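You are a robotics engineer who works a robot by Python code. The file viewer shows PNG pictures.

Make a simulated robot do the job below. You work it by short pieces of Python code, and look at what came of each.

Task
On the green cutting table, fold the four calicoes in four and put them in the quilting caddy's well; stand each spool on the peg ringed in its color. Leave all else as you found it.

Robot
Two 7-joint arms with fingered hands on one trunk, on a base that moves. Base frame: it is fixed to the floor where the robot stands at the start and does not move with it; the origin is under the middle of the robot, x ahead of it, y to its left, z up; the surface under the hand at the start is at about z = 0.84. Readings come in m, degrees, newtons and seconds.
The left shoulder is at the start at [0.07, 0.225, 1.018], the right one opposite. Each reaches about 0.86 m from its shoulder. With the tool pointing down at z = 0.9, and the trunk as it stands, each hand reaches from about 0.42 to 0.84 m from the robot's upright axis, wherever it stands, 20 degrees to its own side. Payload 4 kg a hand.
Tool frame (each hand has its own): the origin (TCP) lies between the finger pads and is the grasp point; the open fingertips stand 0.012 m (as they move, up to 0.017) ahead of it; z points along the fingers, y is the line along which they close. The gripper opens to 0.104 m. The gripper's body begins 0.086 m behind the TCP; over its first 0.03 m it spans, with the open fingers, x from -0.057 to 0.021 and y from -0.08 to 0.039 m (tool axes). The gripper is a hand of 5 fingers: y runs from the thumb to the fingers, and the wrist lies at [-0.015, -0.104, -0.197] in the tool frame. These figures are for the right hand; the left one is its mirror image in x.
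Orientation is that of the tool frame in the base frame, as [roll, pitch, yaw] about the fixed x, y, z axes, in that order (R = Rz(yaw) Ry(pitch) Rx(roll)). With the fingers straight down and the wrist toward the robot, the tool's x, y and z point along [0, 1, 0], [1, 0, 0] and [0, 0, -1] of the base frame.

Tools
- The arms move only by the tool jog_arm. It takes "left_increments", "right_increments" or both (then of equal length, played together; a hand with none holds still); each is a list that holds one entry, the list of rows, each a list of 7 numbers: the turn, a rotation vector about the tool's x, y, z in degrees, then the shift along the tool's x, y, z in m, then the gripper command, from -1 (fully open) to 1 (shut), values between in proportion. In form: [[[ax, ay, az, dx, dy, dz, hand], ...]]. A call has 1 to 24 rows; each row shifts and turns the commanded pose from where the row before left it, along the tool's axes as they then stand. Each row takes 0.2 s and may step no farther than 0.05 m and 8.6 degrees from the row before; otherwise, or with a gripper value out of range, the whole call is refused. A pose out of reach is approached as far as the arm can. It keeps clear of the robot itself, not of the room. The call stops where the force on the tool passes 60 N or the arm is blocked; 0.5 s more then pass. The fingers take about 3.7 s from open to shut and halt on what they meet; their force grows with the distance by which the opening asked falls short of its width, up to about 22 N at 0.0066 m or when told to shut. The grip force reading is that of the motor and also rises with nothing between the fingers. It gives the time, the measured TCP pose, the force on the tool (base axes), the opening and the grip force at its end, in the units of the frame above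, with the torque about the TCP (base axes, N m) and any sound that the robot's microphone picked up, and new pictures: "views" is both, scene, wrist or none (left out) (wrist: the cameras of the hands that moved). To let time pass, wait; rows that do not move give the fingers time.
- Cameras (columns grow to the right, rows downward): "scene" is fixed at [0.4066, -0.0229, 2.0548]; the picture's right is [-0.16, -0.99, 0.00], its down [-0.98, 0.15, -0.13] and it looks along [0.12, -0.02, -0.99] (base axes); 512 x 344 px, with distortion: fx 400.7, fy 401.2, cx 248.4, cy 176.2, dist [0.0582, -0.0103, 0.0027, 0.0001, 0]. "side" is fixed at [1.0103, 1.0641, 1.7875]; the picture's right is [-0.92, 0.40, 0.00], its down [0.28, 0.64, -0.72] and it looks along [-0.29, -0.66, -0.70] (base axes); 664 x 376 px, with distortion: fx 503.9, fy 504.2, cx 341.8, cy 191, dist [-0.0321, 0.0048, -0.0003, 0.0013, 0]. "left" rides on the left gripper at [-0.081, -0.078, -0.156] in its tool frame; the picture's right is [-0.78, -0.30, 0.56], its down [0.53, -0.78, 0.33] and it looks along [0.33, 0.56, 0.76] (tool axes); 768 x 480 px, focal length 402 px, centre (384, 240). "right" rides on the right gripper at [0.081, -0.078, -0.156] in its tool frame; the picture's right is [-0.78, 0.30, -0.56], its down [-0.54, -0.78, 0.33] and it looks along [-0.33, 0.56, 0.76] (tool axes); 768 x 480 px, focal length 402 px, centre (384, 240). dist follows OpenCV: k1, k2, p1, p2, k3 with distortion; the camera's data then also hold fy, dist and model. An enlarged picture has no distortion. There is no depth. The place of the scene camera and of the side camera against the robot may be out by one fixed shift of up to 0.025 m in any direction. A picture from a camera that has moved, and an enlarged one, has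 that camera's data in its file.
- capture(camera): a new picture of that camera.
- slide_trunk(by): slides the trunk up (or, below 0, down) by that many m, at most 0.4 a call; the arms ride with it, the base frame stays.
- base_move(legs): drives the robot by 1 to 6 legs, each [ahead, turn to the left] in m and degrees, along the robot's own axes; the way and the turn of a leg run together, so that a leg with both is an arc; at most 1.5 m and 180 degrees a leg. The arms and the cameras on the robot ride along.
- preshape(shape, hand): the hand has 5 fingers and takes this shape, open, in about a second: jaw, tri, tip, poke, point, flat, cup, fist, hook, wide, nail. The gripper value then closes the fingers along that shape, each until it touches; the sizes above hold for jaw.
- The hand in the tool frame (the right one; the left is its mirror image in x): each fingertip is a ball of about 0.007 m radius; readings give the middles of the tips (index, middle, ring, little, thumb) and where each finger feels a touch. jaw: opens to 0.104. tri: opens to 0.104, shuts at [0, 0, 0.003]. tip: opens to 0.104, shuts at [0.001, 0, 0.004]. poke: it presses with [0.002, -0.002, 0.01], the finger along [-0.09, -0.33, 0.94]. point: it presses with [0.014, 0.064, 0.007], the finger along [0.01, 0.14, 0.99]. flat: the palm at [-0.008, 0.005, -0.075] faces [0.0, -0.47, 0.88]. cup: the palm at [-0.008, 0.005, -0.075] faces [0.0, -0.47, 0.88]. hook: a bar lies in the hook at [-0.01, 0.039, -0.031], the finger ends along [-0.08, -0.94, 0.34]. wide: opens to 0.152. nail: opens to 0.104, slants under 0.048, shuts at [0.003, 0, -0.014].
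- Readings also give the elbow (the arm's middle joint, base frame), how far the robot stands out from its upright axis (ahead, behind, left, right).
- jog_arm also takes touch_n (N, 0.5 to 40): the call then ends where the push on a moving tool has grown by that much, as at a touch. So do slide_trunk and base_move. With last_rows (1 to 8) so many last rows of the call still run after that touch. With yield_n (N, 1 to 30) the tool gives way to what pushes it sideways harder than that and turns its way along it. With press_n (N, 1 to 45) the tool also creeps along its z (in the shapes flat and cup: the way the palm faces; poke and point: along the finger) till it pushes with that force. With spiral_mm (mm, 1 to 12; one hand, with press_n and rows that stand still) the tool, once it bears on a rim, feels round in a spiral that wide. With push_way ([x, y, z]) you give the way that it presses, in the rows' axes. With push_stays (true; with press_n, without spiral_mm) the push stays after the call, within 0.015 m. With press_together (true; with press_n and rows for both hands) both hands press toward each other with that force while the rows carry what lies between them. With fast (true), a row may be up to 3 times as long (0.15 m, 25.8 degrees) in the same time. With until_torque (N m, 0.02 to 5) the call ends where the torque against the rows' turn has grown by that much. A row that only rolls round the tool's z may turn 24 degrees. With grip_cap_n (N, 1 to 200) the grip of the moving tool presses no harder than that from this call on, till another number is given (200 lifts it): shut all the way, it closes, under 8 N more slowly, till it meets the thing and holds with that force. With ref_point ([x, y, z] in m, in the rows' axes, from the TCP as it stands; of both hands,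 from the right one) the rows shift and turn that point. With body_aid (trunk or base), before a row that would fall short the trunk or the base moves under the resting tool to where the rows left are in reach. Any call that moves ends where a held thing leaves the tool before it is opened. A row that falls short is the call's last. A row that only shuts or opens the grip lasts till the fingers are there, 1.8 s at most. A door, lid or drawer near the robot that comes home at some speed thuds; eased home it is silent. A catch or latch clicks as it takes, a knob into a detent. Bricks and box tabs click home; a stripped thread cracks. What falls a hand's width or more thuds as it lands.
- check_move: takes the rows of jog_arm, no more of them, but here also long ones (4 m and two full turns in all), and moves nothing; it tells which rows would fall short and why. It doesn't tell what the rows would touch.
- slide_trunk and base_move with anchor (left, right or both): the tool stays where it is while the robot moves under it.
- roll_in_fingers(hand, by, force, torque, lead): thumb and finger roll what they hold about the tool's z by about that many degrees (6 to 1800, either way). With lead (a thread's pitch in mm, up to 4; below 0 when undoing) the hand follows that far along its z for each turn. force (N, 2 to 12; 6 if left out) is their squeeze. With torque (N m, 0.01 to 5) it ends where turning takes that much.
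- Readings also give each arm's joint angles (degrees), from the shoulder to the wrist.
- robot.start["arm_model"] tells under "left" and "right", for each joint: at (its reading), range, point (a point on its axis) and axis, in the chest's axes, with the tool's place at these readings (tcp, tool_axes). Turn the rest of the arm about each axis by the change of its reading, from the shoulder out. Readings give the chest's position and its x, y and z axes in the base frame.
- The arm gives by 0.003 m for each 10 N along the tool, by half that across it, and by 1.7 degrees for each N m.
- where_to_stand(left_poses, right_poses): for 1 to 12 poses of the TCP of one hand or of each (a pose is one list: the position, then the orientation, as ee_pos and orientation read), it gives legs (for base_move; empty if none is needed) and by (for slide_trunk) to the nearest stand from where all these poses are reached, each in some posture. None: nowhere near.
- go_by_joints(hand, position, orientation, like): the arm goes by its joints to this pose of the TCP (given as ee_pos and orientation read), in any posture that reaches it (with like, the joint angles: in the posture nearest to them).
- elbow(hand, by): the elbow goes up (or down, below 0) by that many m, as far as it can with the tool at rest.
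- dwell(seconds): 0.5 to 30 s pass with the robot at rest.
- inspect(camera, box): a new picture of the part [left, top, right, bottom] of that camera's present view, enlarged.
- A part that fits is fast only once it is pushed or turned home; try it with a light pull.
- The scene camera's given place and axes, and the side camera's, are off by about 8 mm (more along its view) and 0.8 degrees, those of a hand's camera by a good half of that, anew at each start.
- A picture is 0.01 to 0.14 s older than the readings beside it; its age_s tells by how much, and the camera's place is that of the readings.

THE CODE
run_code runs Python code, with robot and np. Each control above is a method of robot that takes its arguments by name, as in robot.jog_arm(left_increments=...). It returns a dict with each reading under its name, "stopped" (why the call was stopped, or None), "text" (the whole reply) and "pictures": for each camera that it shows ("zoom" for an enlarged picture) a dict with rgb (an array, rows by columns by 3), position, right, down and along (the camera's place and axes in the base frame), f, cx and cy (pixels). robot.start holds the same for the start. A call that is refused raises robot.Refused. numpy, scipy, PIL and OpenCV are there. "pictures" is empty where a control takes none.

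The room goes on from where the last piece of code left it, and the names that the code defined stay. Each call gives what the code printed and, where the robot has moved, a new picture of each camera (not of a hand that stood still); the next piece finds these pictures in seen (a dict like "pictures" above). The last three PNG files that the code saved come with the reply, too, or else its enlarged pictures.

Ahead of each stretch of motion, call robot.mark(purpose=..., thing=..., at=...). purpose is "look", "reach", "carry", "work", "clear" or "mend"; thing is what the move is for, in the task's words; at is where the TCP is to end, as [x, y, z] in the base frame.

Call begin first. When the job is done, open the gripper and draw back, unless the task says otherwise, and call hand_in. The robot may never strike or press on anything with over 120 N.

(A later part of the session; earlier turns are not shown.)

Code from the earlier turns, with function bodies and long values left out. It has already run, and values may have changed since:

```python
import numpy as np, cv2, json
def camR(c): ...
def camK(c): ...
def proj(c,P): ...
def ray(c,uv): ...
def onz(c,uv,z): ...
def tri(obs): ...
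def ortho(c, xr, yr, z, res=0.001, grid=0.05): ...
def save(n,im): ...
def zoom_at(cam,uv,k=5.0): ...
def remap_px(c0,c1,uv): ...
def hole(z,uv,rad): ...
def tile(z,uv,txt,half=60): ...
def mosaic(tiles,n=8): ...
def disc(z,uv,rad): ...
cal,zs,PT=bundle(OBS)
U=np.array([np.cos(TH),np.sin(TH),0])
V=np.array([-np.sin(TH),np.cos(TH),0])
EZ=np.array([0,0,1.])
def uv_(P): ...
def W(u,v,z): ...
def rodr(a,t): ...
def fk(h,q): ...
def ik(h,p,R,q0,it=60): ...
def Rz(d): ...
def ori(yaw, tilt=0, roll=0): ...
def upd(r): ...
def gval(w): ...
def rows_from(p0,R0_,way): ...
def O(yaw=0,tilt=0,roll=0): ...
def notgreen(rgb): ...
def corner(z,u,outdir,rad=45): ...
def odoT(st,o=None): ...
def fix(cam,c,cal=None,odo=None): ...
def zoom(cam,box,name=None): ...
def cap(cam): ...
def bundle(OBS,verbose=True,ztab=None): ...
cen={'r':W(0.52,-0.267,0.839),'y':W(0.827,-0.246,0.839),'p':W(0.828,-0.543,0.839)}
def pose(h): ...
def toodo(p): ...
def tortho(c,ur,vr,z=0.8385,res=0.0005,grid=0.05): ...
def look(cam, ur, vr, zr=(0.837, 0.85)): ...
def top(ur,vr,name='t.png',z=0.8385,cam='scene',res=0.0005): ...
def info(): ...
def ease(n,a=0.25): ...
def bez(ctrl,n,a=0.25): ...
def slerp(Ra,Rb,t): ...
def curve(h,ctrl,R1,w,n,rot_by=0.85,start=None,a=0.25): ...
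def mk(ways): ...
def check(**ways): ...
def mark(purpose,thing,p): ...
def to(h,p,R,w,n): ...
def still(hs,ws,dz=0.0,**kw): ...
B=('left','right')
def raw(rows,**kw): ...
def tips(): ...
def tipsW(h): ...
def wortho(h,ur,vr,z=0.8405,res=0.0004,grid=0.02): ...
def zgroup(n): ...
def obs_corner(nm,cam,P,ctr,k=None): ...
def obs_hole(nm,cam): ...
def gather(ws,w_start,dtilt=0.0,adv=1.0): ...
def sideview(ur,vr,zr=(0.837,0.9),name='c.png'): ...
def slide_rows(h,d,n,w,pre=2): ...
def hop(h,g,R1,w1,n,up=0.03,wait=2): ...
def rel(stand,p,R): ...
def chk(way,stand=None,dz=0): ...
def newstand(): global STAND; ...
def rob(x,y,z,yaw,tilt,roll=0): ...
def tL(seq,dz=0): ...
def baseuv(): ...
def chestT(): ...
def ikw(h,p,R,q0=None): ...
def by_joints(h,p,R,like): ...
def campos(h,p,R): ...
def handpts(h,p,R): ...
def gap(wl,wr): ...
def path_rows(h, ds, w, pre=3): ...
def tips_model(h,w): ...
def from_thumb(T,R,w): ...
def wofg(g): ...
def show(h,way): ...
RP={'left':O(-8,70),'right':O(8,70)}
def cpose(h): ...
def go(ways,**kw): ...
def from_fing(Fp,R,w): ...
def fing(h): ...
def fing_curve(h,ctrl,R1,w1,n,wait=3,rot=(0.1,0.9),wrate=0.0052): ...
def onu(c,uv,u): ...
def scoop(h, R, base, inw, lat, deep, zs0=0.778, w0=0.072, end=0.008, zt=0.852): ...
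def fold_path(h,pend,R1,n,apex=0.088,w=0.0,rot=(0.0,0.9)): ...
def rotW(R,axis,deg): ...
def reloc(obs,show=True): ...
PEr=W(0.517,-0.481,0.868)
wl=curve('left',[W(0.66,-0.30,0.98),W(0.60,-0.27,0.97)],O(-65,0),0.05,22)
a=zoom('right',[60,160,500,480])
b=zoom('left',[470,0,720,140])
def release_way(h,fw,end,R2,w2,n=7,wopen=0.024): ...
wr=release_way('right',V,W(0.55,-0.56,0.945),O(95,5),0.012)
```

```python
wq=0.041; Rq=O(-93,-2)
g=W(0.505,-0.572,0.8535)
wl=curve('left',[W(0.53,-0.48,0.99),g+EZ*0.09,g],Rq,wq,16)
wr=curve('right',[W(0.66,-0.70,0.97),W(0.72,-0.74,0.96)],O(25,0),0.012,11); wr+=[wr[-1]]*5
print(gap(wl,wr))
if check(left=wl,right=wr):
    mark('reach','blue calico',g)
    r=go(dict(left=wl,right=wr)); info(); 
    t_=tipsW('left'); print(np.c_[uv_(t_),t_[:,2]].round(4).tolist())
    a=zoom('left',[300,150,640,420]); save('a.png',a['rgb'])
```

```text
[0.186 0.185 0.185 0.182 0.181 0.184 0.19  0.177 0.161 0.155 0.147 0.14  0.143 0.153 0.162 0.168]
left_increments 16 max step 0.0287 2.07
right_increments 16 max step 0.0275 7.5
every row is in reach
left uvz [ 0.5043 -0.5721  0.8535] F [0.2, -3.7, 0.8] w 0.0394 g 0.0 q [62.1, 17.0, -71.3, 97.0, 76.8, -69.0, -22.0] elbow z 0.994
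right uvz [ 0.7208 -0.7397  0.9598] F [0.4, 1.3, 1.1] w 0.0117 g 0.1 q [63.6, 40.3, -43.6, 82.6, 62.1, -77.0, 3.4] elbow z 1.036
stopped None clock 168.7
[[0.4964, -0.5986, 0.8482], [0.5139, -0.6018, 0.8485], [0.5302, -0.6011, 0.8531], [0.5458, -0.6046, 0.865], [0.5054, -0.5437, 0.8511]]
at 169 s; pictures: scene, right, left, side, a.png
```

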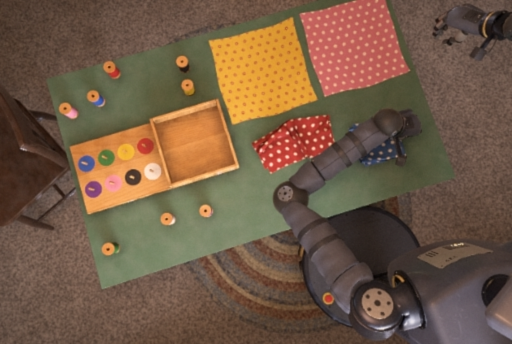

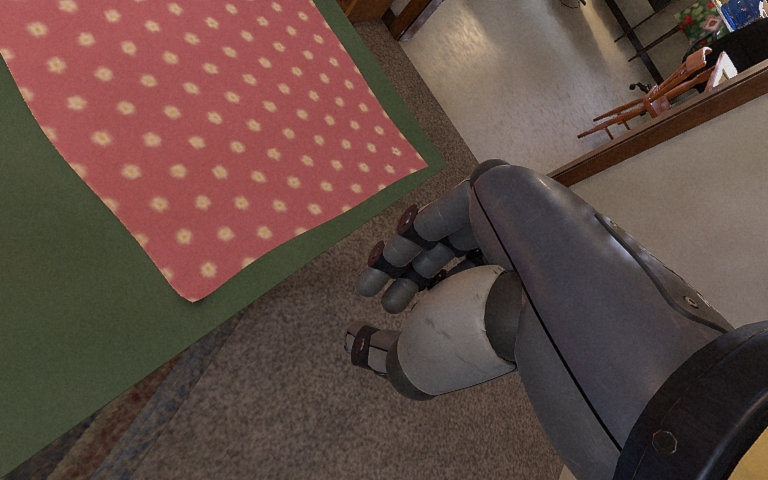

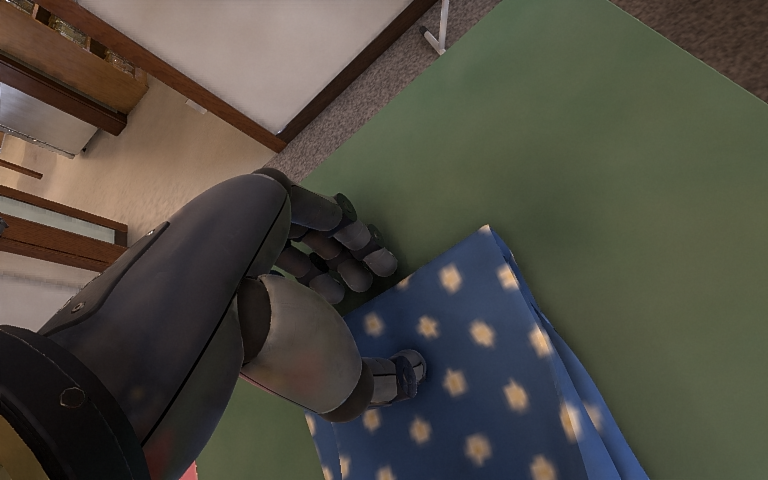

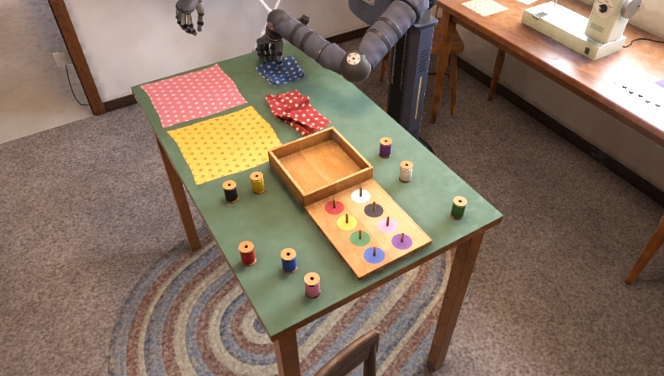

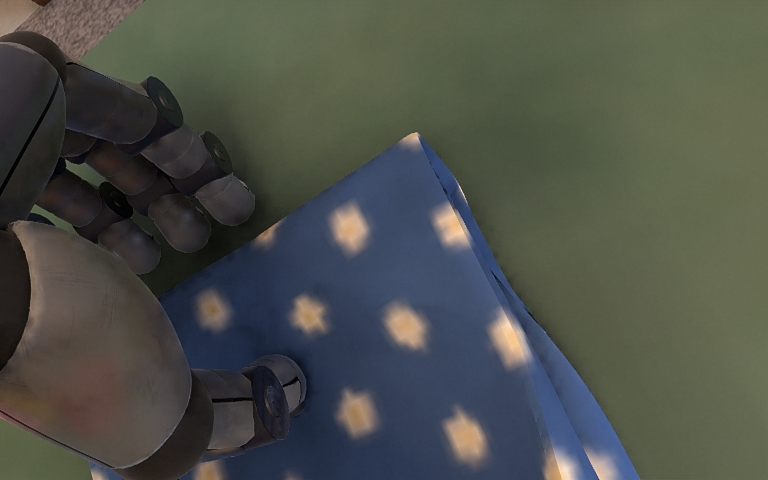

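```python
def close_on_fold(h,w0,adv=-0.7,dz=-0.0006,step=0.004):
    p,R=cpose(h); yh=R[:,1].copy(); yh[2]=0; yh/=np.linalg.norm(yh)
    ws=list(np.arange(w0-step,0.007,-step))+[0.003,0,0]
    return [(p+yh*adv*(w0-w)/2+EZ*dz,R,gval(w)) for w in ws]
wl=close_on_fold('left',0.0405)
r=go(dict(left=wl)); info(); tips()
a=zoom('left',[300,150,640,420]); save('a.png',a['rgb'])
p,R=cpose('left')
mark('carry','blue calico',W(0.705,0.02,0.88))
r=go(dict(left=[(p+EZ*z+V*d,R,1.0) for z,d in((0.004,0),(0.010,0.001),(0.020,0.003),(0.032,0.007),(0.045,0.012))])); info()
b=zoom('left',[300,150,700,480]); save('b.png',b['rgb'])
c=sideview((0.42,0.60),(-0.63,-0.42),(0.84,0.92))
```

```text
left uvz [ 0.5053 -0.5578  0.8538] F [0.3, -1.8, -0.9] w 0.0064 g 21.4 q [61.7, 19.2, -70.6, 98.4, 77.6, -69.3, -22.9] elbow z 0.994
right uvz [ 0.7207 -0.7396  0.9598] F [0.5, 1.1, 1.2] w 0.0117 g 0.0 q [63.6, 40.3, -43.6, 82.6, 62.1, -77.0, 3.4] elbow z 1.036
stopped None clock 171.3
left [[-0.0049, 0.0131, 0.0039], [0.0114, 0.0091, 0.0027], [0.0275, 0.0058, -0.0002], [-0.0015, -0.0016, -0.0002]] [-178.2, -0.2, 5.3] [0.21, -0.02, -0.18]
right [[0.0058, 0.0125, 0.0032], [-0.0114, 0.0131, 0.0036], [-0.0277, 0.014, 0.0002], [0.0002, -0.014, 0.0029]] [-179.9, 0.1, 123.8] [-0.19, 0.2, -0.15]
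left uvz [ 0.5049 -0.546   0.8991] F [0.9, -1.6, -1.8] w 0.0046 g 21.7 q [65.4, 20.7, -67.5, 101.4, 81.2, -73.4, -20.7] elbow z 1.014
right uvz [ 0.7207 -0.7396  0.9597] F [0.5, 1.4, 1.1] w 0.0117 g 0.0 q [63.6, 40.3, -43.6, 82.6, 62.1, -77.0, 3.4] elbow z 1.036
stopped None clock 172.8
at 173 s; pictures: scene, left, side, a.png, b.png, c.png
```

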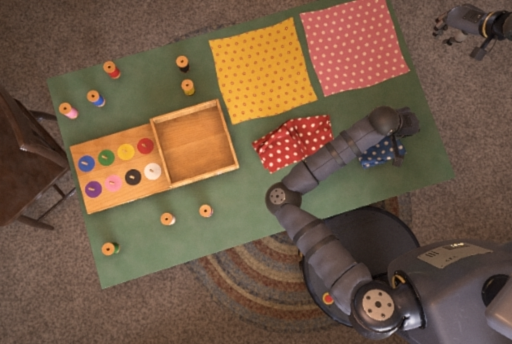

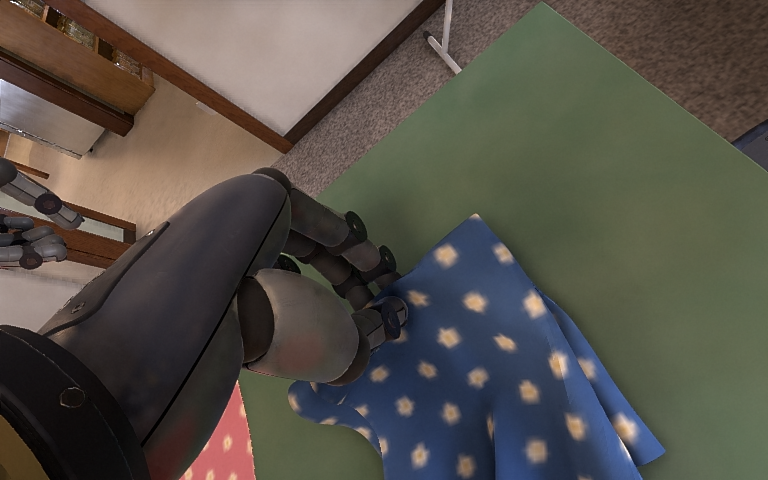

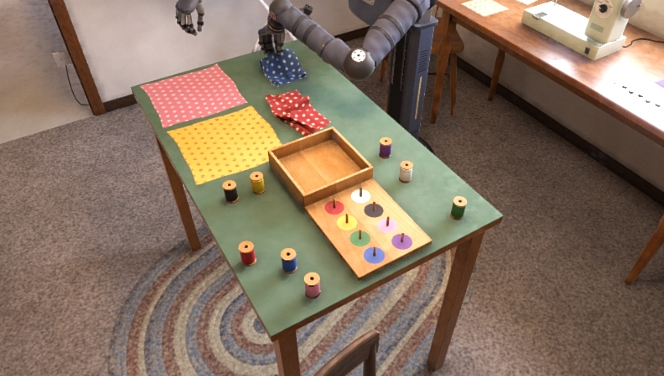

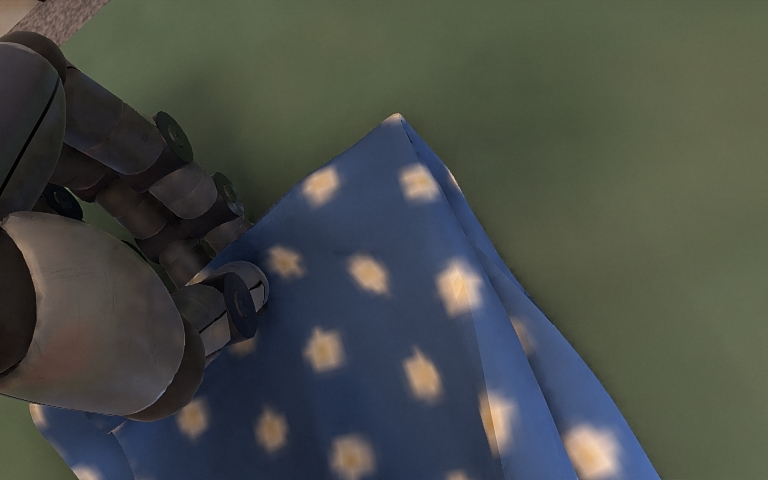

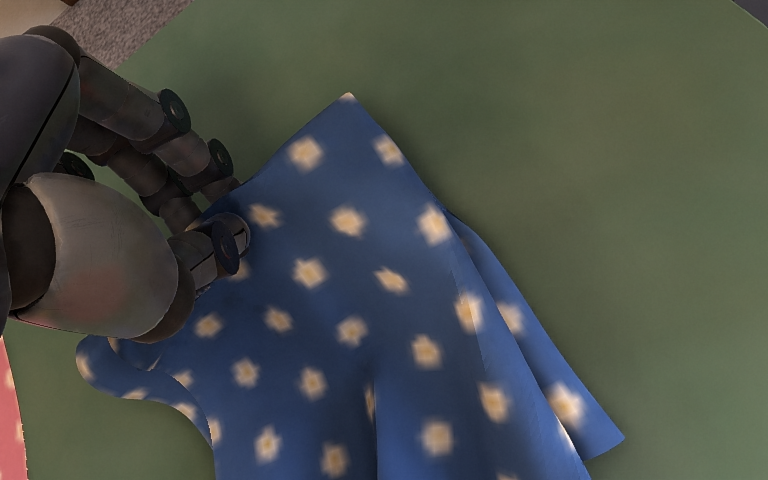

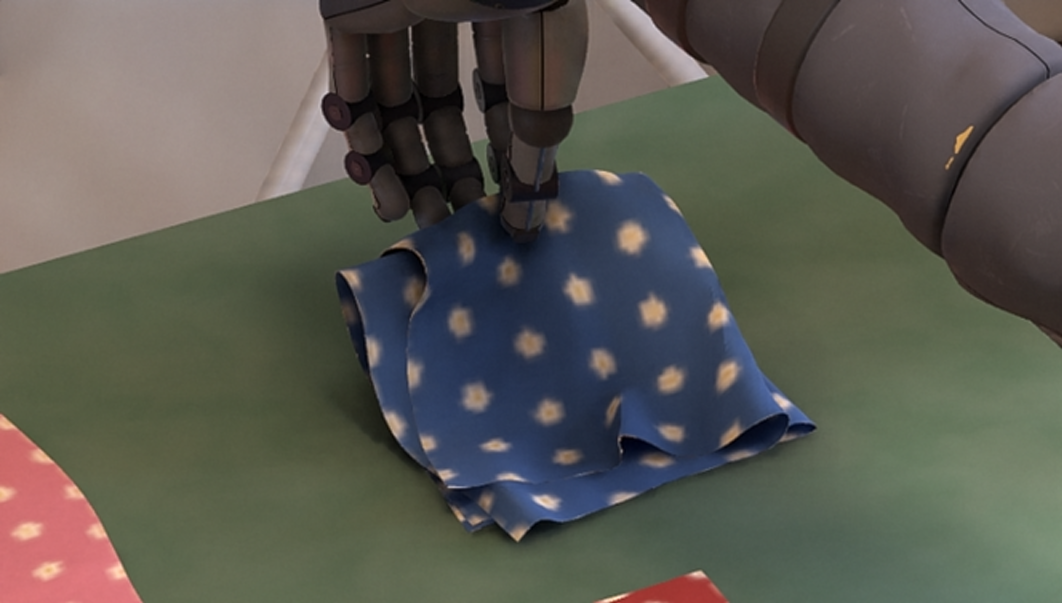

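```python
WC=np.array([0.660,0.019])
p,R=cpose('left')
g=W(0.54,0.018,1.04)
wl=curve('left',[p+W(0,0.03,0.13),W(0.52,-0.38,1.07),W(0.52,-0.08,1.05),g],O(0,-3),0.0,24,rot_by=1.0)
for i in (2,4,6,8,10,14): print(np.r_[uv_(wl[i][0]),wl[i][0][2]].round(3))
if check(left=wl):
    r=go(dict(left=wl)); info()
    c=sideview((0.48,0.76),(-0.09,0.12),(0.85,1.06))
```

```text
[ 0.505 -0.533  0.935]
[ 0.507 -0.502  0.977]
[ 0.51  -0.449  1.011]
[ 0.514 -0.389  1.031]
[ 0.516 -0.326  1.042]
[ 0.522 -0.199  1.05 ]
left_increments 24 max step 0.0319 3.88
every row is in reach
left uvz [0.5426 0.018  1.0411] F [0.0, -2.3, -2.0] w 0.0046 g 22.0 q [60.3, 87.7, -41.6, 97.3, 86.3, -75.0, 8.4] elbow z 1.14
right uvz [ 0.7208 -0.7394  0.9598] F [0.6, 1.2, 1.2] w 0.0117 g 0.0 q [63.5, 40.3, -43.6, 82.6, 62.1, -77.0, 3.4] elbow z 1.037
stopped None clock 178.1
at 179 s; pictures: scene, left, side, c.png
```

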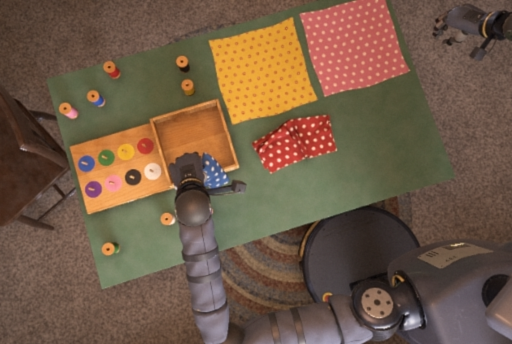

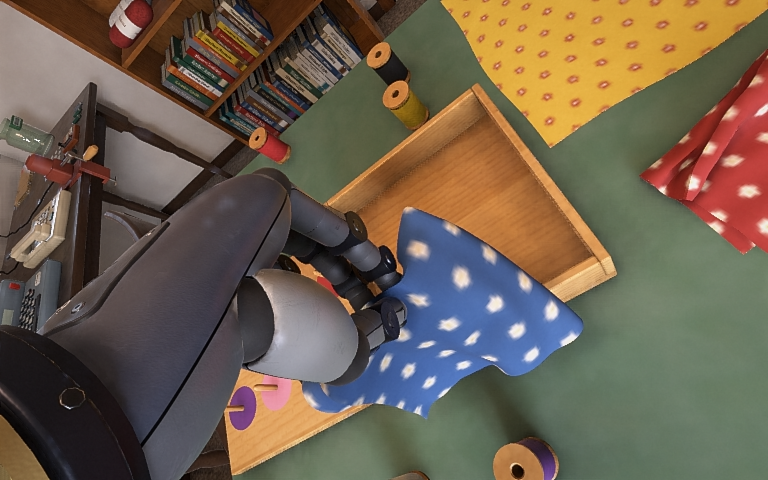

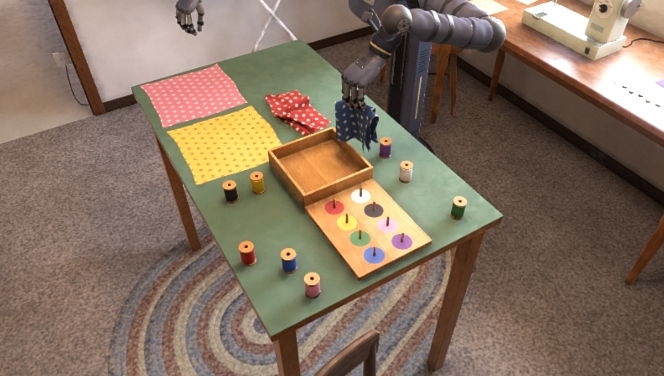

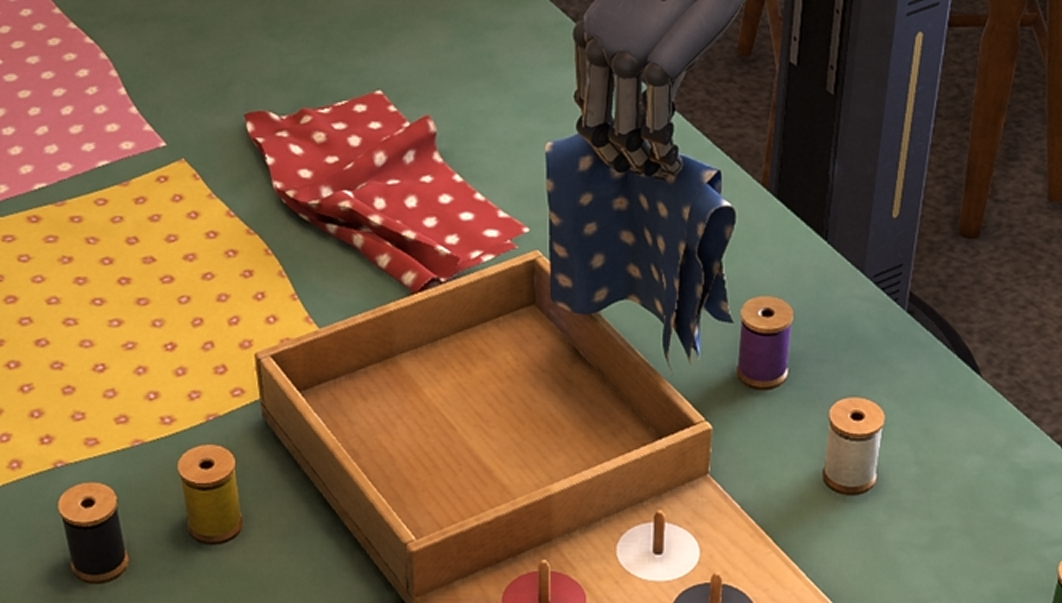

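```python
def lay_in_well(zend,uend=0.703,v=0.015,w=0.0,yaw=0):
    pr=[(0.552,1.032,-4),(0.568,1.018,-5),(0.586,1.002,-6),(0.605,0.986,-7),(0.624,0.970,-8),(0.643,0.953,-9),(0.660,0.936,-10),(0.675,0.919,-10),(0.688,0.904,-10),(0.697,0.893,-10),(0.702,0.887,-10),(0.703,0.885,-10)]
    n=len(pr); return [(W(u+(uend-0.703)*(i+1)/n,v,z+(zend-0.885)*((i+1)/n)),O(yaw,t),gval(w)) for i,(u,z,t) in enumerate(pr)]
wl=lay_in_well(0.885)
if check(left=wl):
    r=go(dict(left=wl)); info()
    c=sideview((0.54,0.78),(-0.09,0.12),(0.85,0.93))
```

```text
left_increments 12 max step 0.0255 1.15
every row is in reach
left uvz [0.7018 0.0162 0.8837] F [-0.2, -1.5, -0.6] w 0.0046 g 22.6 q [67.3, 52.2, -52.5, 52.9, 70.0, -69.8, -6.0] elbow z 1.066
right uvz [ 0.7209 -0.7395  0.9597] F [0.7, 1.4, 0.7] w 0.0117 g 0.0 q [63.7, 40.3, -43.5, 82.6, 62.1, -77.2, 3.5] elbow z 1.035
stopped None clock 181.6
at 182 s; pictures: scene, left, side, c.png
```

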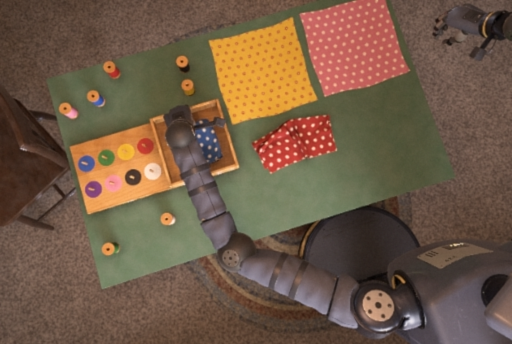

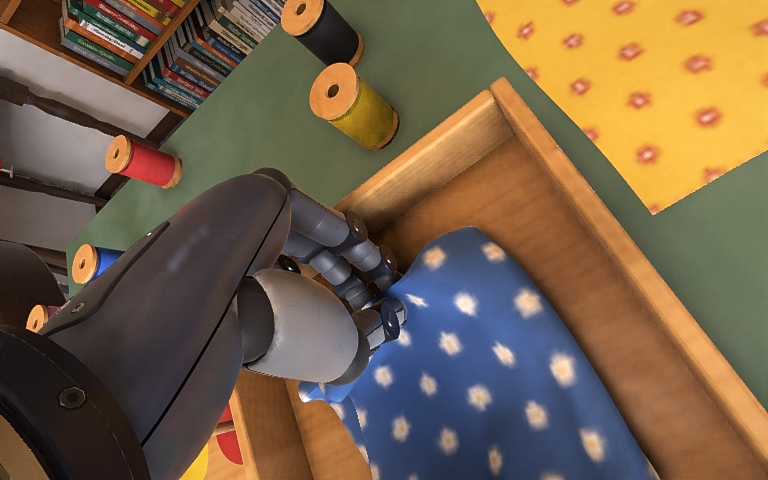

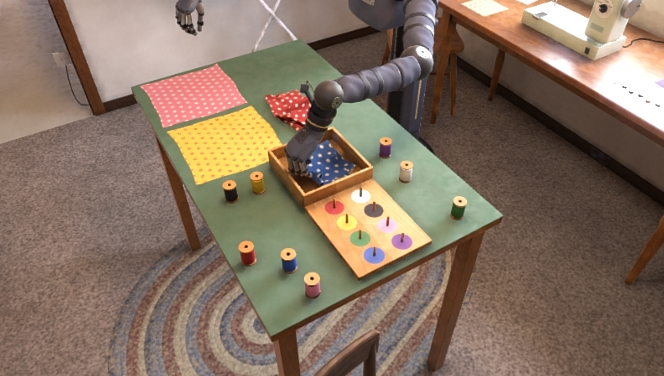

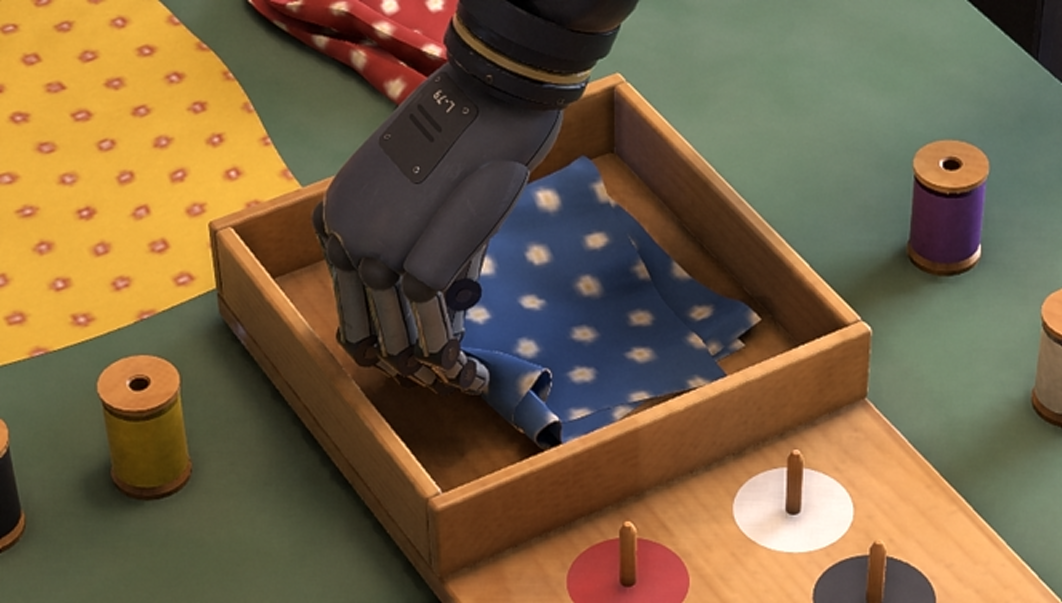

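```python
def well_release(h='left',wopen=0.022):
    p,R=pose(h)
    return [(p,R,gval(wopen))]*3+[(p+U*a+EZ*b,rotW(R,V,-t),gval(wopen)) for a,b,t in((0.001,0.005,1),(0.005,0.012,3),(0.012,0.021,6),(0.018,0.033,9),(0.021,0.048,12))]
G0={'left':W(0.745,-0.450,0.856),'right':W(0.745,-0.640,0.856)}; RR={'left':O(-20,0),'right':O(20,0)}
wl=well_release(); 
wl+=curve('left',[wl[-1][0]+W(0,-0.03,0.06),W(0.745,-0.36,0.99),G0['left']+EZ*0.06,G0['left']],RR['left'],0.012,16,start=(wl[-1][0],wl[-1][1]))
pr,Rr=pose('right'); wr=[(pr,Rr,gval(0.012))]*14+curve('right',[G0['right']+EZ*0.08,G0['right']],RR['right'],0.012,10)
print(gap(wl,wr).min())
if check(left=wl,right=wr):
    mark('clear','blue calico',wl[7][0])
    r=go(dict(left=wl[:8]))
    mark('reach','pink calico',G0['left'])
    r=go(dict(left=wl[8:],right=wr[8:])); info()
    t=top((0.52,0.80),(-0.12,0.16),z=0.865,res=0.0004)
    c=sideview((0.54,0.78),(-0.09,0.12),(0.85,0.90))
```

```text
0.035
left_increments 24 max step 0.0395 3.0
right_increments 24 max step 0.0194 0.64
every row is in reach
left uvz [ 0.7451 -0.4507  0.8574] F [0.3, -2.1, 0.8] w 0.0106 g 0.1 q [66.5, 16.8, -65.6, 70.1, 45.9, -64.1, 29.0] elbow z 1.02
right uvz [ 0.7457 -0.6397  0.8561] F [1.7, 2.4, 1.1] w 0.0117 g 0.1 q [58.6, 27.2, -52.0, 75.8, 46.6, -66.9, 17.1] elbow z 0.994
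stopped None clock 188.1
at 188 s; pictures: scene, right, left, side, t.png, c.png
```

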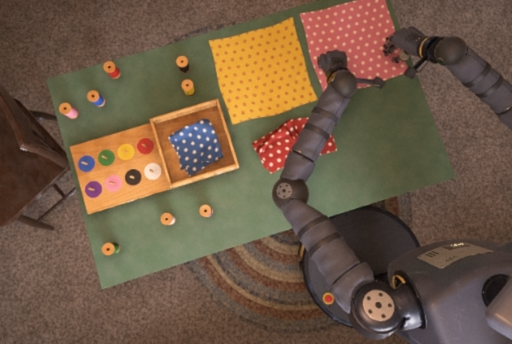

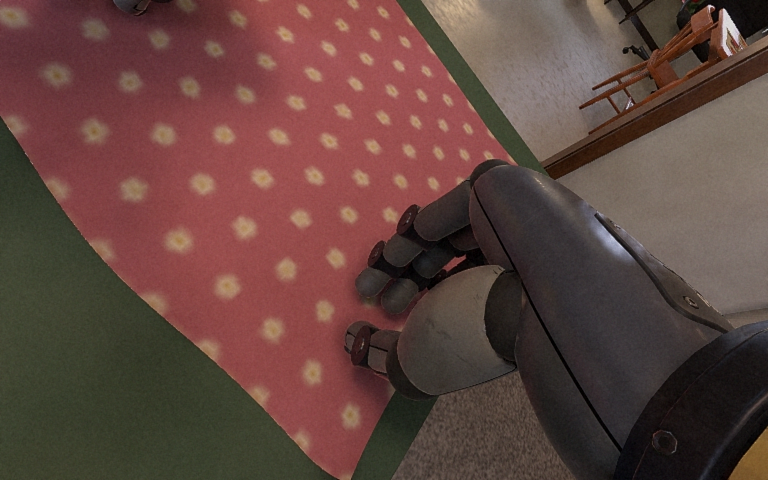

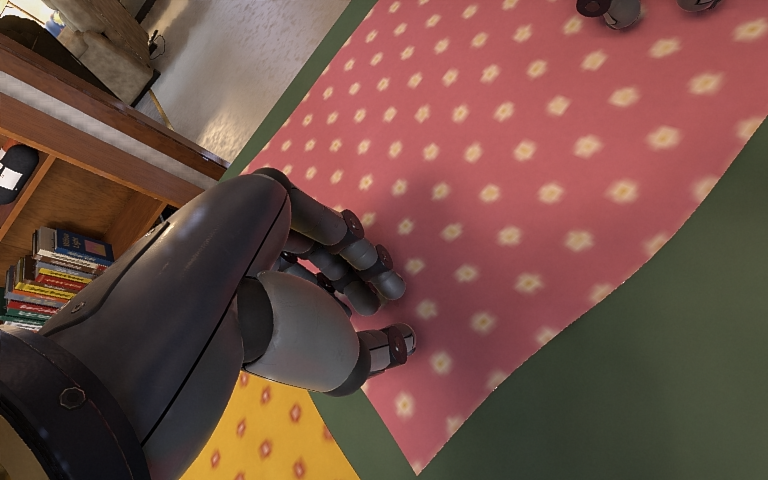

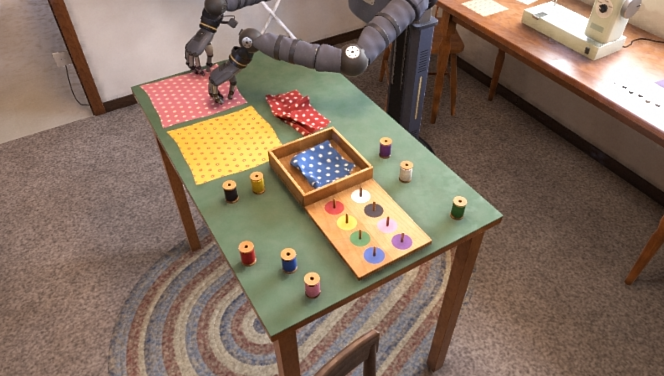

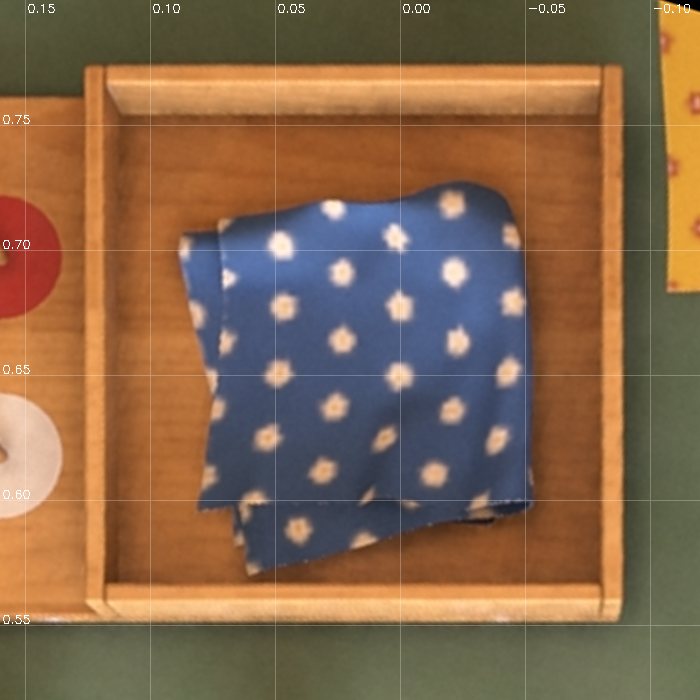

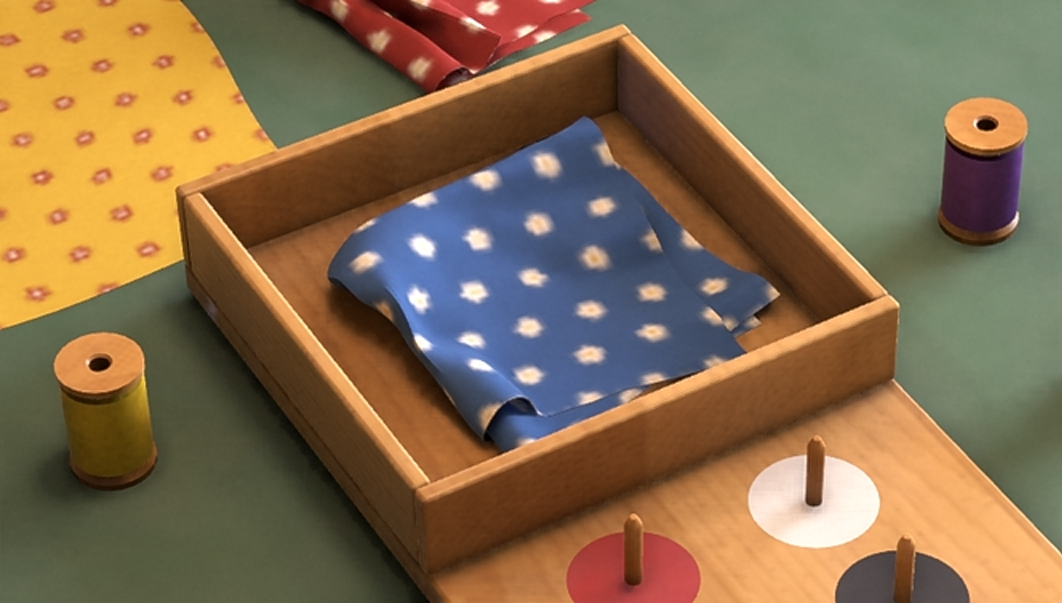

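```python
TG={'left':W(0.359,-0.496,0.852),'right':W(0.359,-0.686,0.852)}
mark('work','pink calico',TG['right'])
d1=np.outer(ease(7,0.3),W(-0.075,-0.034,0))
r=raw({h:path_rows(h,d1,0.012) for h in B},press_n=5,push_stays=True); info()
bu,bh=baseuv()
r=upd(robot.base_move(legs=[[float(-0.121-bu[0]),0]])); print(r['stopped']); newstand(); print(baseuv()); info()
t=top((0.33,0.80),(-0.77,-0.35),z=0.841,res=0.0006)
```

```text
> right_touch: [-, -, -, -, [0.0029, -0.0153, 0.0119]]
left uvz [ 0.6702 -0.485   0.8506] F [2.3, -0.7, 4.7] w 0.0123 g 0.0 q [61.5, 19.3, -67.1, 88.3, 37.9, -71.8, 42.1] elbow z 0.995
right uvz [ 0.6703 -0.6729  0.852 ] F [2.4, 2.5, 5.9] w 0.0097 g 0.1 q [49.7, 39.6, -49.4, 96.8, 46.2, -69.6, 24.0] elbow z 0.979
stopped None clock 190.6
None
(array([-0.126 , -0.4977]), np.float64(0.5494635044703342))
left uvz [ 0.4829 -0.4867  0.8521] F [-2.1, -1.7, 3.2] w 0.0128 g 0.0 q [61.9, 18.5, -67.0, 85.5, 39.1, -70.9, 40.6] elbow z 0.997
right uvz [ 0.4826 -0.675   0.8519] F [-0.4, 1.0, 5.3] w 0.013 g 0.1 q [50.3, 38.4, -49.7, 94.1, 46.6, -69.2, 22.7] elbow z 0.979
stopped None clock 192.3
at 192 s; pictures: scene, right, left, side, t.png
```

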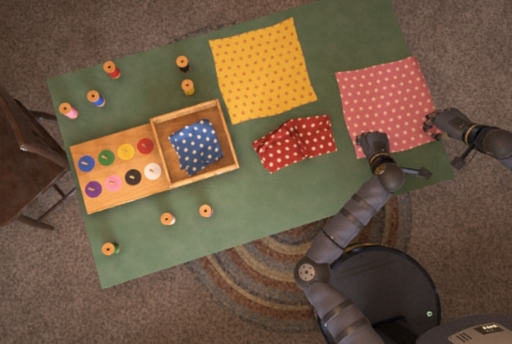

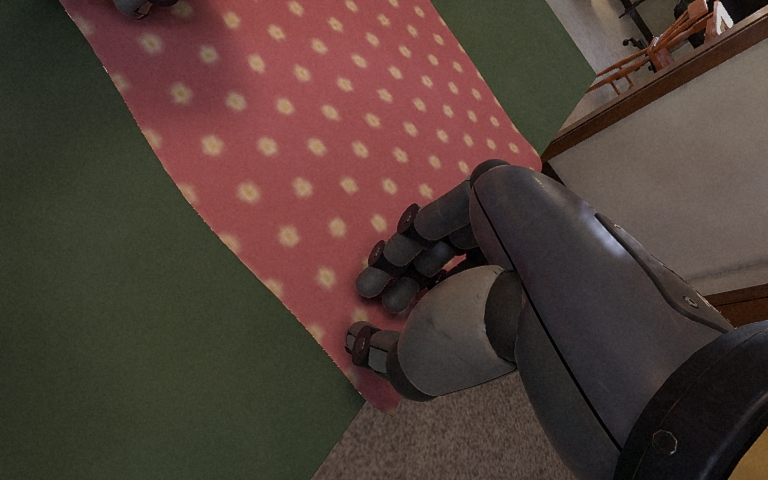

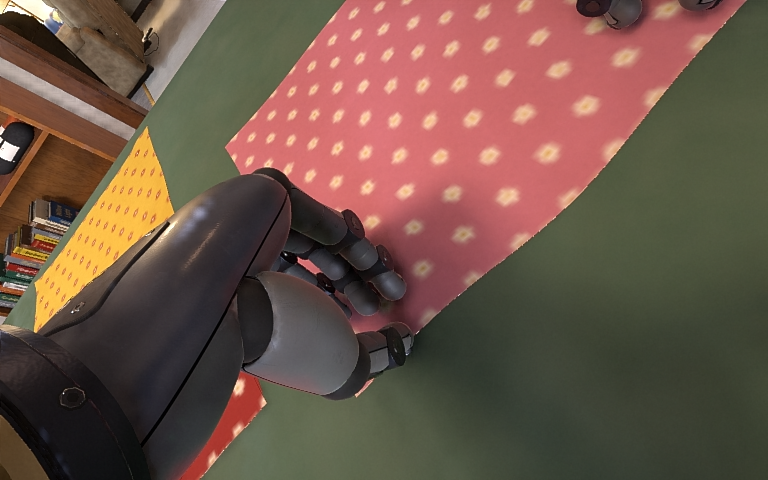

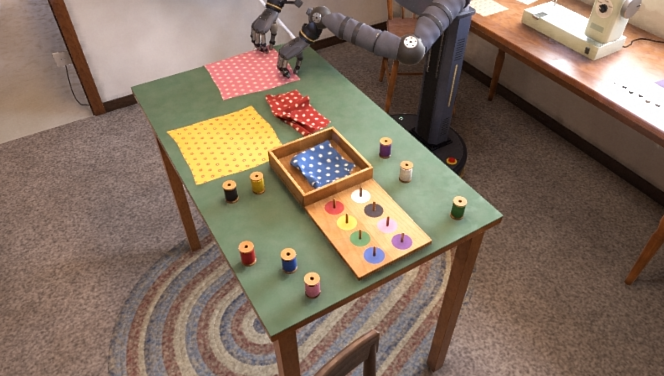

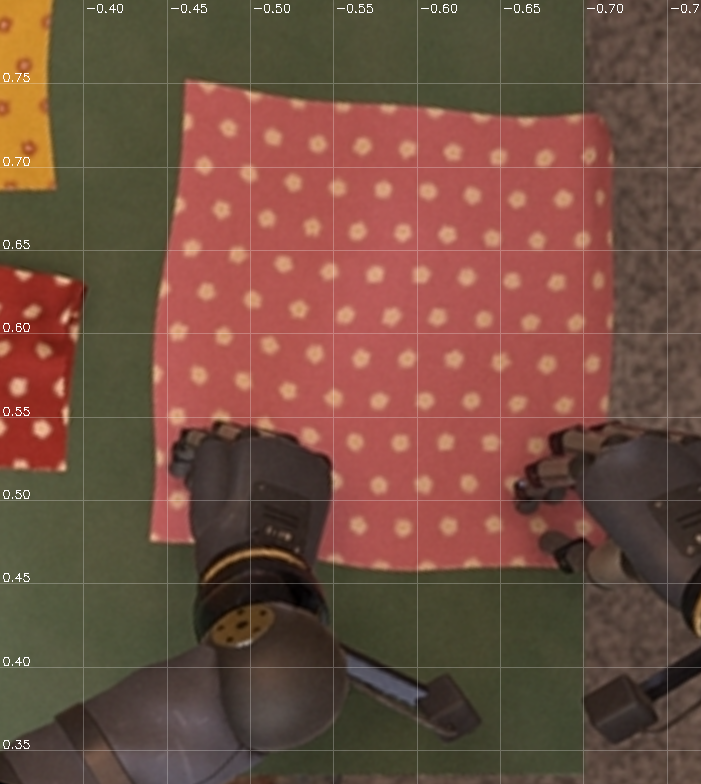

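```python
a=zoom('right',[330,350,450,440]); save('a.png',a['rgb'])
ctr=W(0.605,-0.585,0.841)
o1=obs_corner('pFL3','scene',W(0.752,-0.462,0.841),ctr); PT['pFL3']=onz(fix('scene',o1[2]),o1[3],0.8405)[0]
reloc([obs_corner('pFL3','left',PT['pFL3'],ctr),obs_corner('yFR','left',PT['yFR'],cen['y'])])
save('b.png',np.hstack([wortho('left',(0.42,0.60),(-0.60,-0.40),res=0.0004),wortho('right',(0.42,0.60),(-0.76,-0.56),res=0.0004)]))
```

```text
odo change mm/deg [2.76 1.82 0.02] res mm [ 0.3  0.2 -0.5 -0.3]
at 192 s; pictures: a.png, m.png, b.png
```

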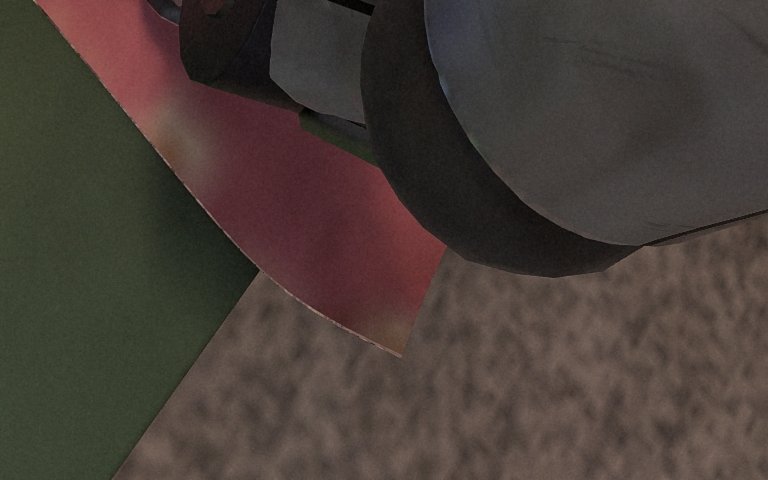

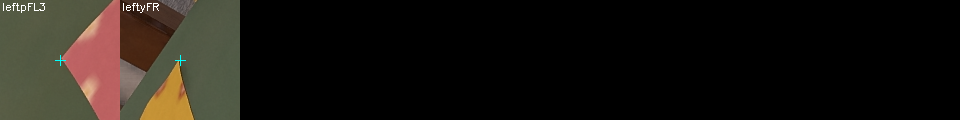

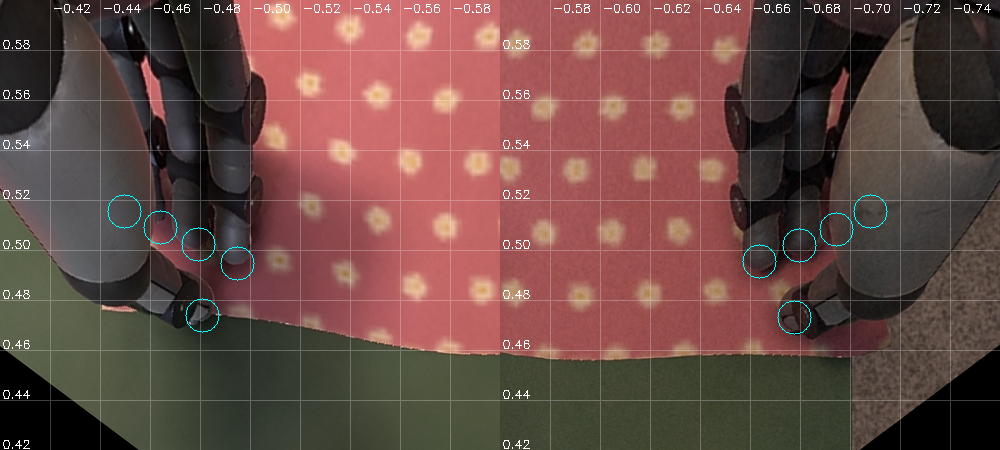

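```python
G0={'left':W(0.545,-0.482,0.856),'right':W(0.532,-0.668,0.856)}
mark('work','pink calico',W(0.376,-0.682,0.852))
ways={h:hop(h,G0[h],RR[h],0.012,6,0.018) for h in B}
r=go(ways); info()
D={'left':W(-0.171,-0.014,0),'right':W(-0.156,-0.014,0)}
r=raw({h:path_rows(h,np.outer(ease(13,0.25),D[h]),0.012) for h in B},press_n=5); info()
t=top((0.27,0.62),(-0.77,-0.40),z=0.841,res=0.0004)
```

```text
left uvz [ 0.5455 -0.4818  0.8557] F [-0.6, -1.1, 1.7] w 0.0134 g 0.1 q [65.7, 12.6, -65.0, 68.3, 43.3, -65.7, 30.6] elbow z 1.013
right uvz [ 0.5339 -0.6681  0.8564] F [2.0, 0.8, 1.8] w 0.0132 g 0.0 q [55.3, 32.2, -49.9, 81.5, 47.8, -67.5, 16.7] elbow z 0.987
stopped None clock 194.6
  > left_touch: [-, -, -, -, [-0.0033, -0.0162, 0.0125]]
  > right_touch: [-, -, -, -, [0.0036, -0.0165, 0.0122]]
left uvz [ 0.376  -0.4962  0.8524] F [4.6, 0.3, 7.1] w 0.0112 g 0.0 q [54.4, 22.5, -67.3, 109.4, 31.3, -84.0, 52.8] elbow z 0.965
right uvz [ 0.3781 -0.6819  0.8522] F [3.1, 0.7, 5.8] w 0.0121 g 0.1 q [38.9, 50.4, -46.3, 118.8, 43.3, -73.0, 34.2] elbow z 0.976
stopped None clock 198.3
at 198 s; pictures: scene, right, left, side, t.png
```

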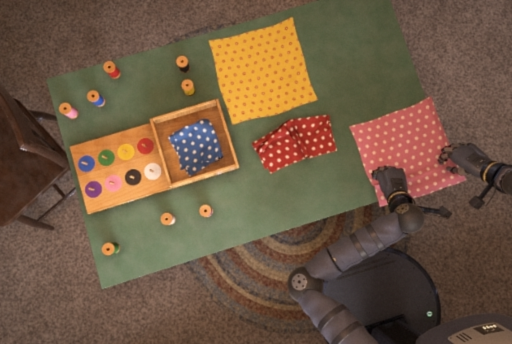

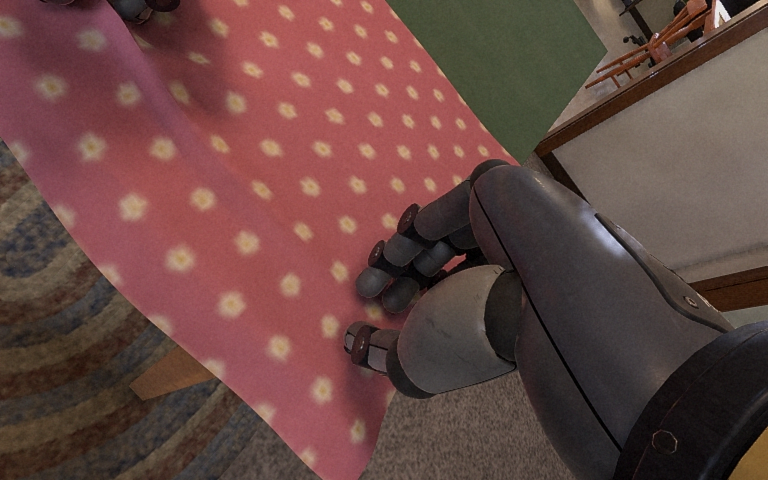

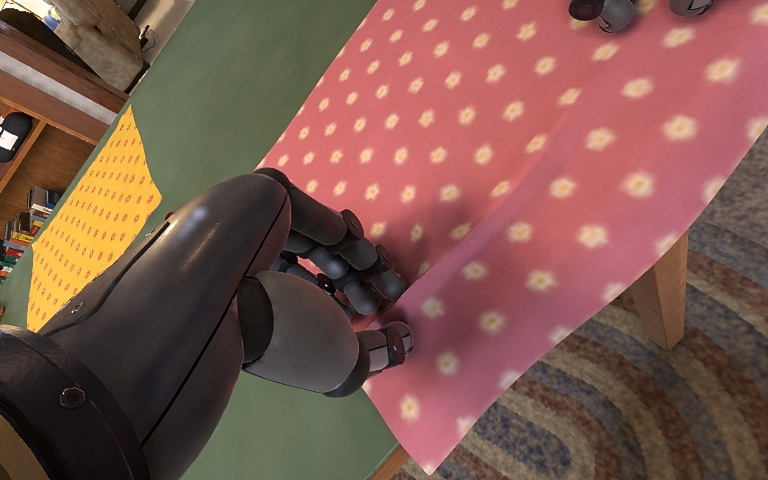

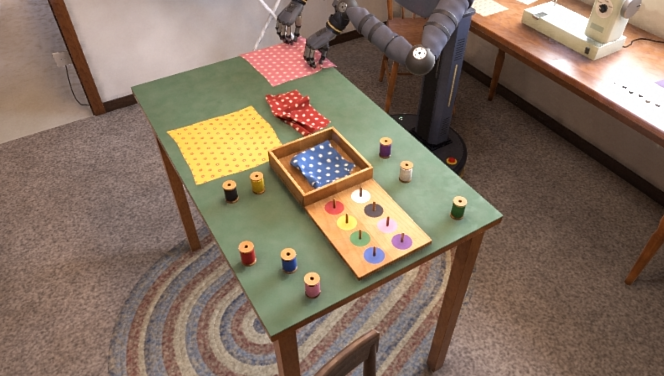

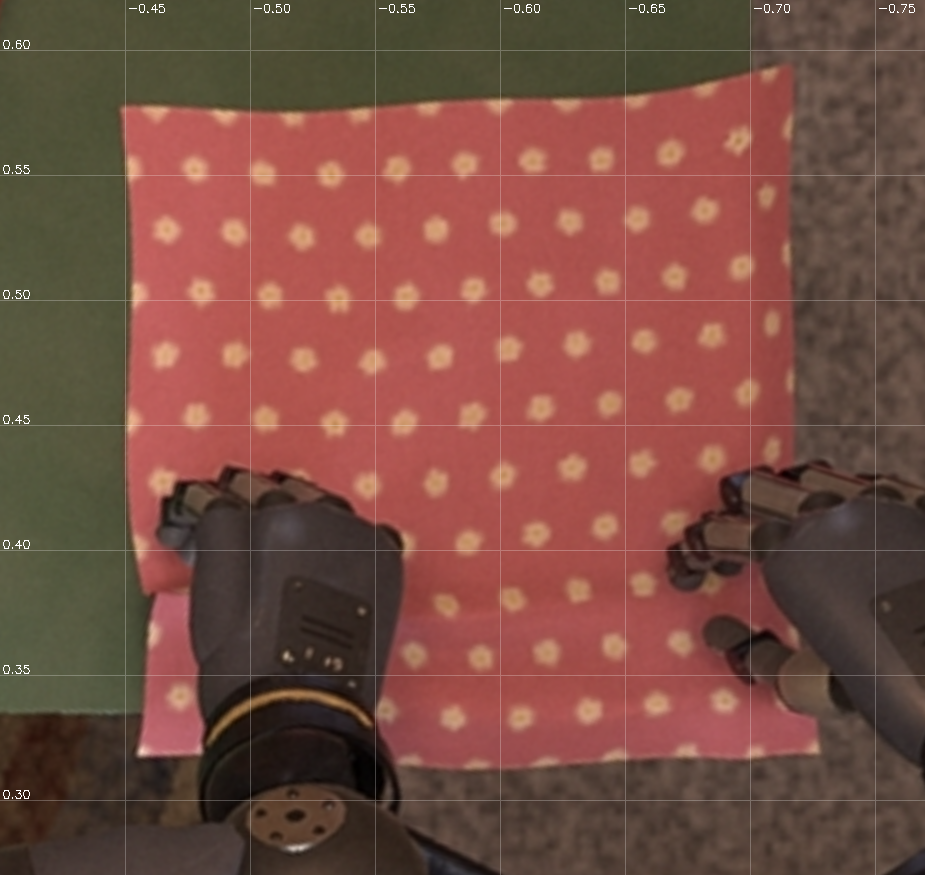

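```python
rows={}
for h,d in(('left',W(-0.009,-0.004,0)),('right',W(-0.016,-0.004,0))):
    rr=path_rows(h,np.outer(ease(4),d),0.012,pre=0)
    rows[h]=[[4,0,0,0,0,-0.0005,gval(0.012)],[4,0,0,0,0,-0.0005,gval(0.012)]]+rr
r=raw(rows,press_n=4); info()
WP=0.066
def to_edge(vl,vr,zs0=0.785,WP=0.066,n=17):
    ways={}
    for h,v in(('left',vl),('right',vr)):
        g=from_thumb(W(0.288,v,zs0),RP[h],WP); Fq=g+RP[h]@np.array([0,WP/2+0.0075,0.004])
        ways[h]=fing_curve(h,[fing(h)+EZ*0.035,Fq+W(0.0,0,0.03),Fq],RP[h],WP,n,wait=3,rot=(0.12,1.0))
    return ways
ways=to_edge(-0.480,-0.700)
for h in B:
  for i in (2,4,6,8,10,12,14):
    p,R,g=ways[h][i]; w=min(WP,0.012+0.0052*max(0,i-2)); t_=p+tips_model(h,w)@R.T; print(h,i,np.r_[uv_(t_[4]),t_[4,2]].round(3),np.r_[uv_(t_[1]),t_[1,2]].round(3))
print(gap(ways['left'],ways['right']).min())
t=top((0.27,0.62),(-0.77,-0.40),z=0.841,res=0.0004)
check(**ways)
```

```text
left uvz [ 0.3668 -0.4993  0.854 ] F [1.3, -0.1, 4.9] w 0.013 g 0.1 q [56.6, 19.3, -66.1, 105.3, 38.7, -89.8, 50.8] elbow z 0.972
right uvz [ 0.362  -0.6866  0.8541] F [2.4, 0.8, 2.0] w 0.013 g 0.1 q [42.7, 48.9, -47.1, 117.2, 49.7, -81.8, 33.1] elbow z 0.981
stopped None clock 200.0
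left 2 [ 0.352 -0.494  0.86 ] [ 0.381 -0.493  0.858]
left 4 [ 0.334 -0.489  0.864] [ 0.373 -0.49   0.869]
left 6 [ 0.315 -0.484  0.861] [ 0.362 -0.487  0.875]
left 8 [ 0.297 -0.48   0.852] [ 0.35  -0.483  0.879]
left 10 [ 0.282 -0.476  0.837] [ 0.337 -0.479  0.879]
left 12 [ 0.272 -0.474  0.815] [ 0.325 -0.475  0.875]
left 14 [ 0.276 -0.476  0.796] [ 0.319 -0.473  0.866]
right 2 [ 0.347 -0.691  0.86 ] [ 0.376 -0.693  0.858]
right 4 [ 0.331 -0.696  0.864] [ 0.37  -0.695  0.868]
right 6 [ 0.313 -0.7    0.861] [ 0.36  -0.697  0.875]
right 8 [ 0.295 -0.703  0.852] [ 0.348 -0.7    0.879]
right 10 [ 0.281 -0.705  0.837] [ 0.336 -0.703  0.879]
right 12 [ 0.271 -0.706  0.815] [ 0.324 -0.705  0.874]
right 14 [ 0.276 -0.704  0.796] [ 0.319 -0.707  0.866]
0.017
left_increments 17 max step 0.0092 5.25
right_increments 17 max step 0.0091 5.26
every row is in reach
at 200 s; pictures: scene, right, left, side, t.png
```

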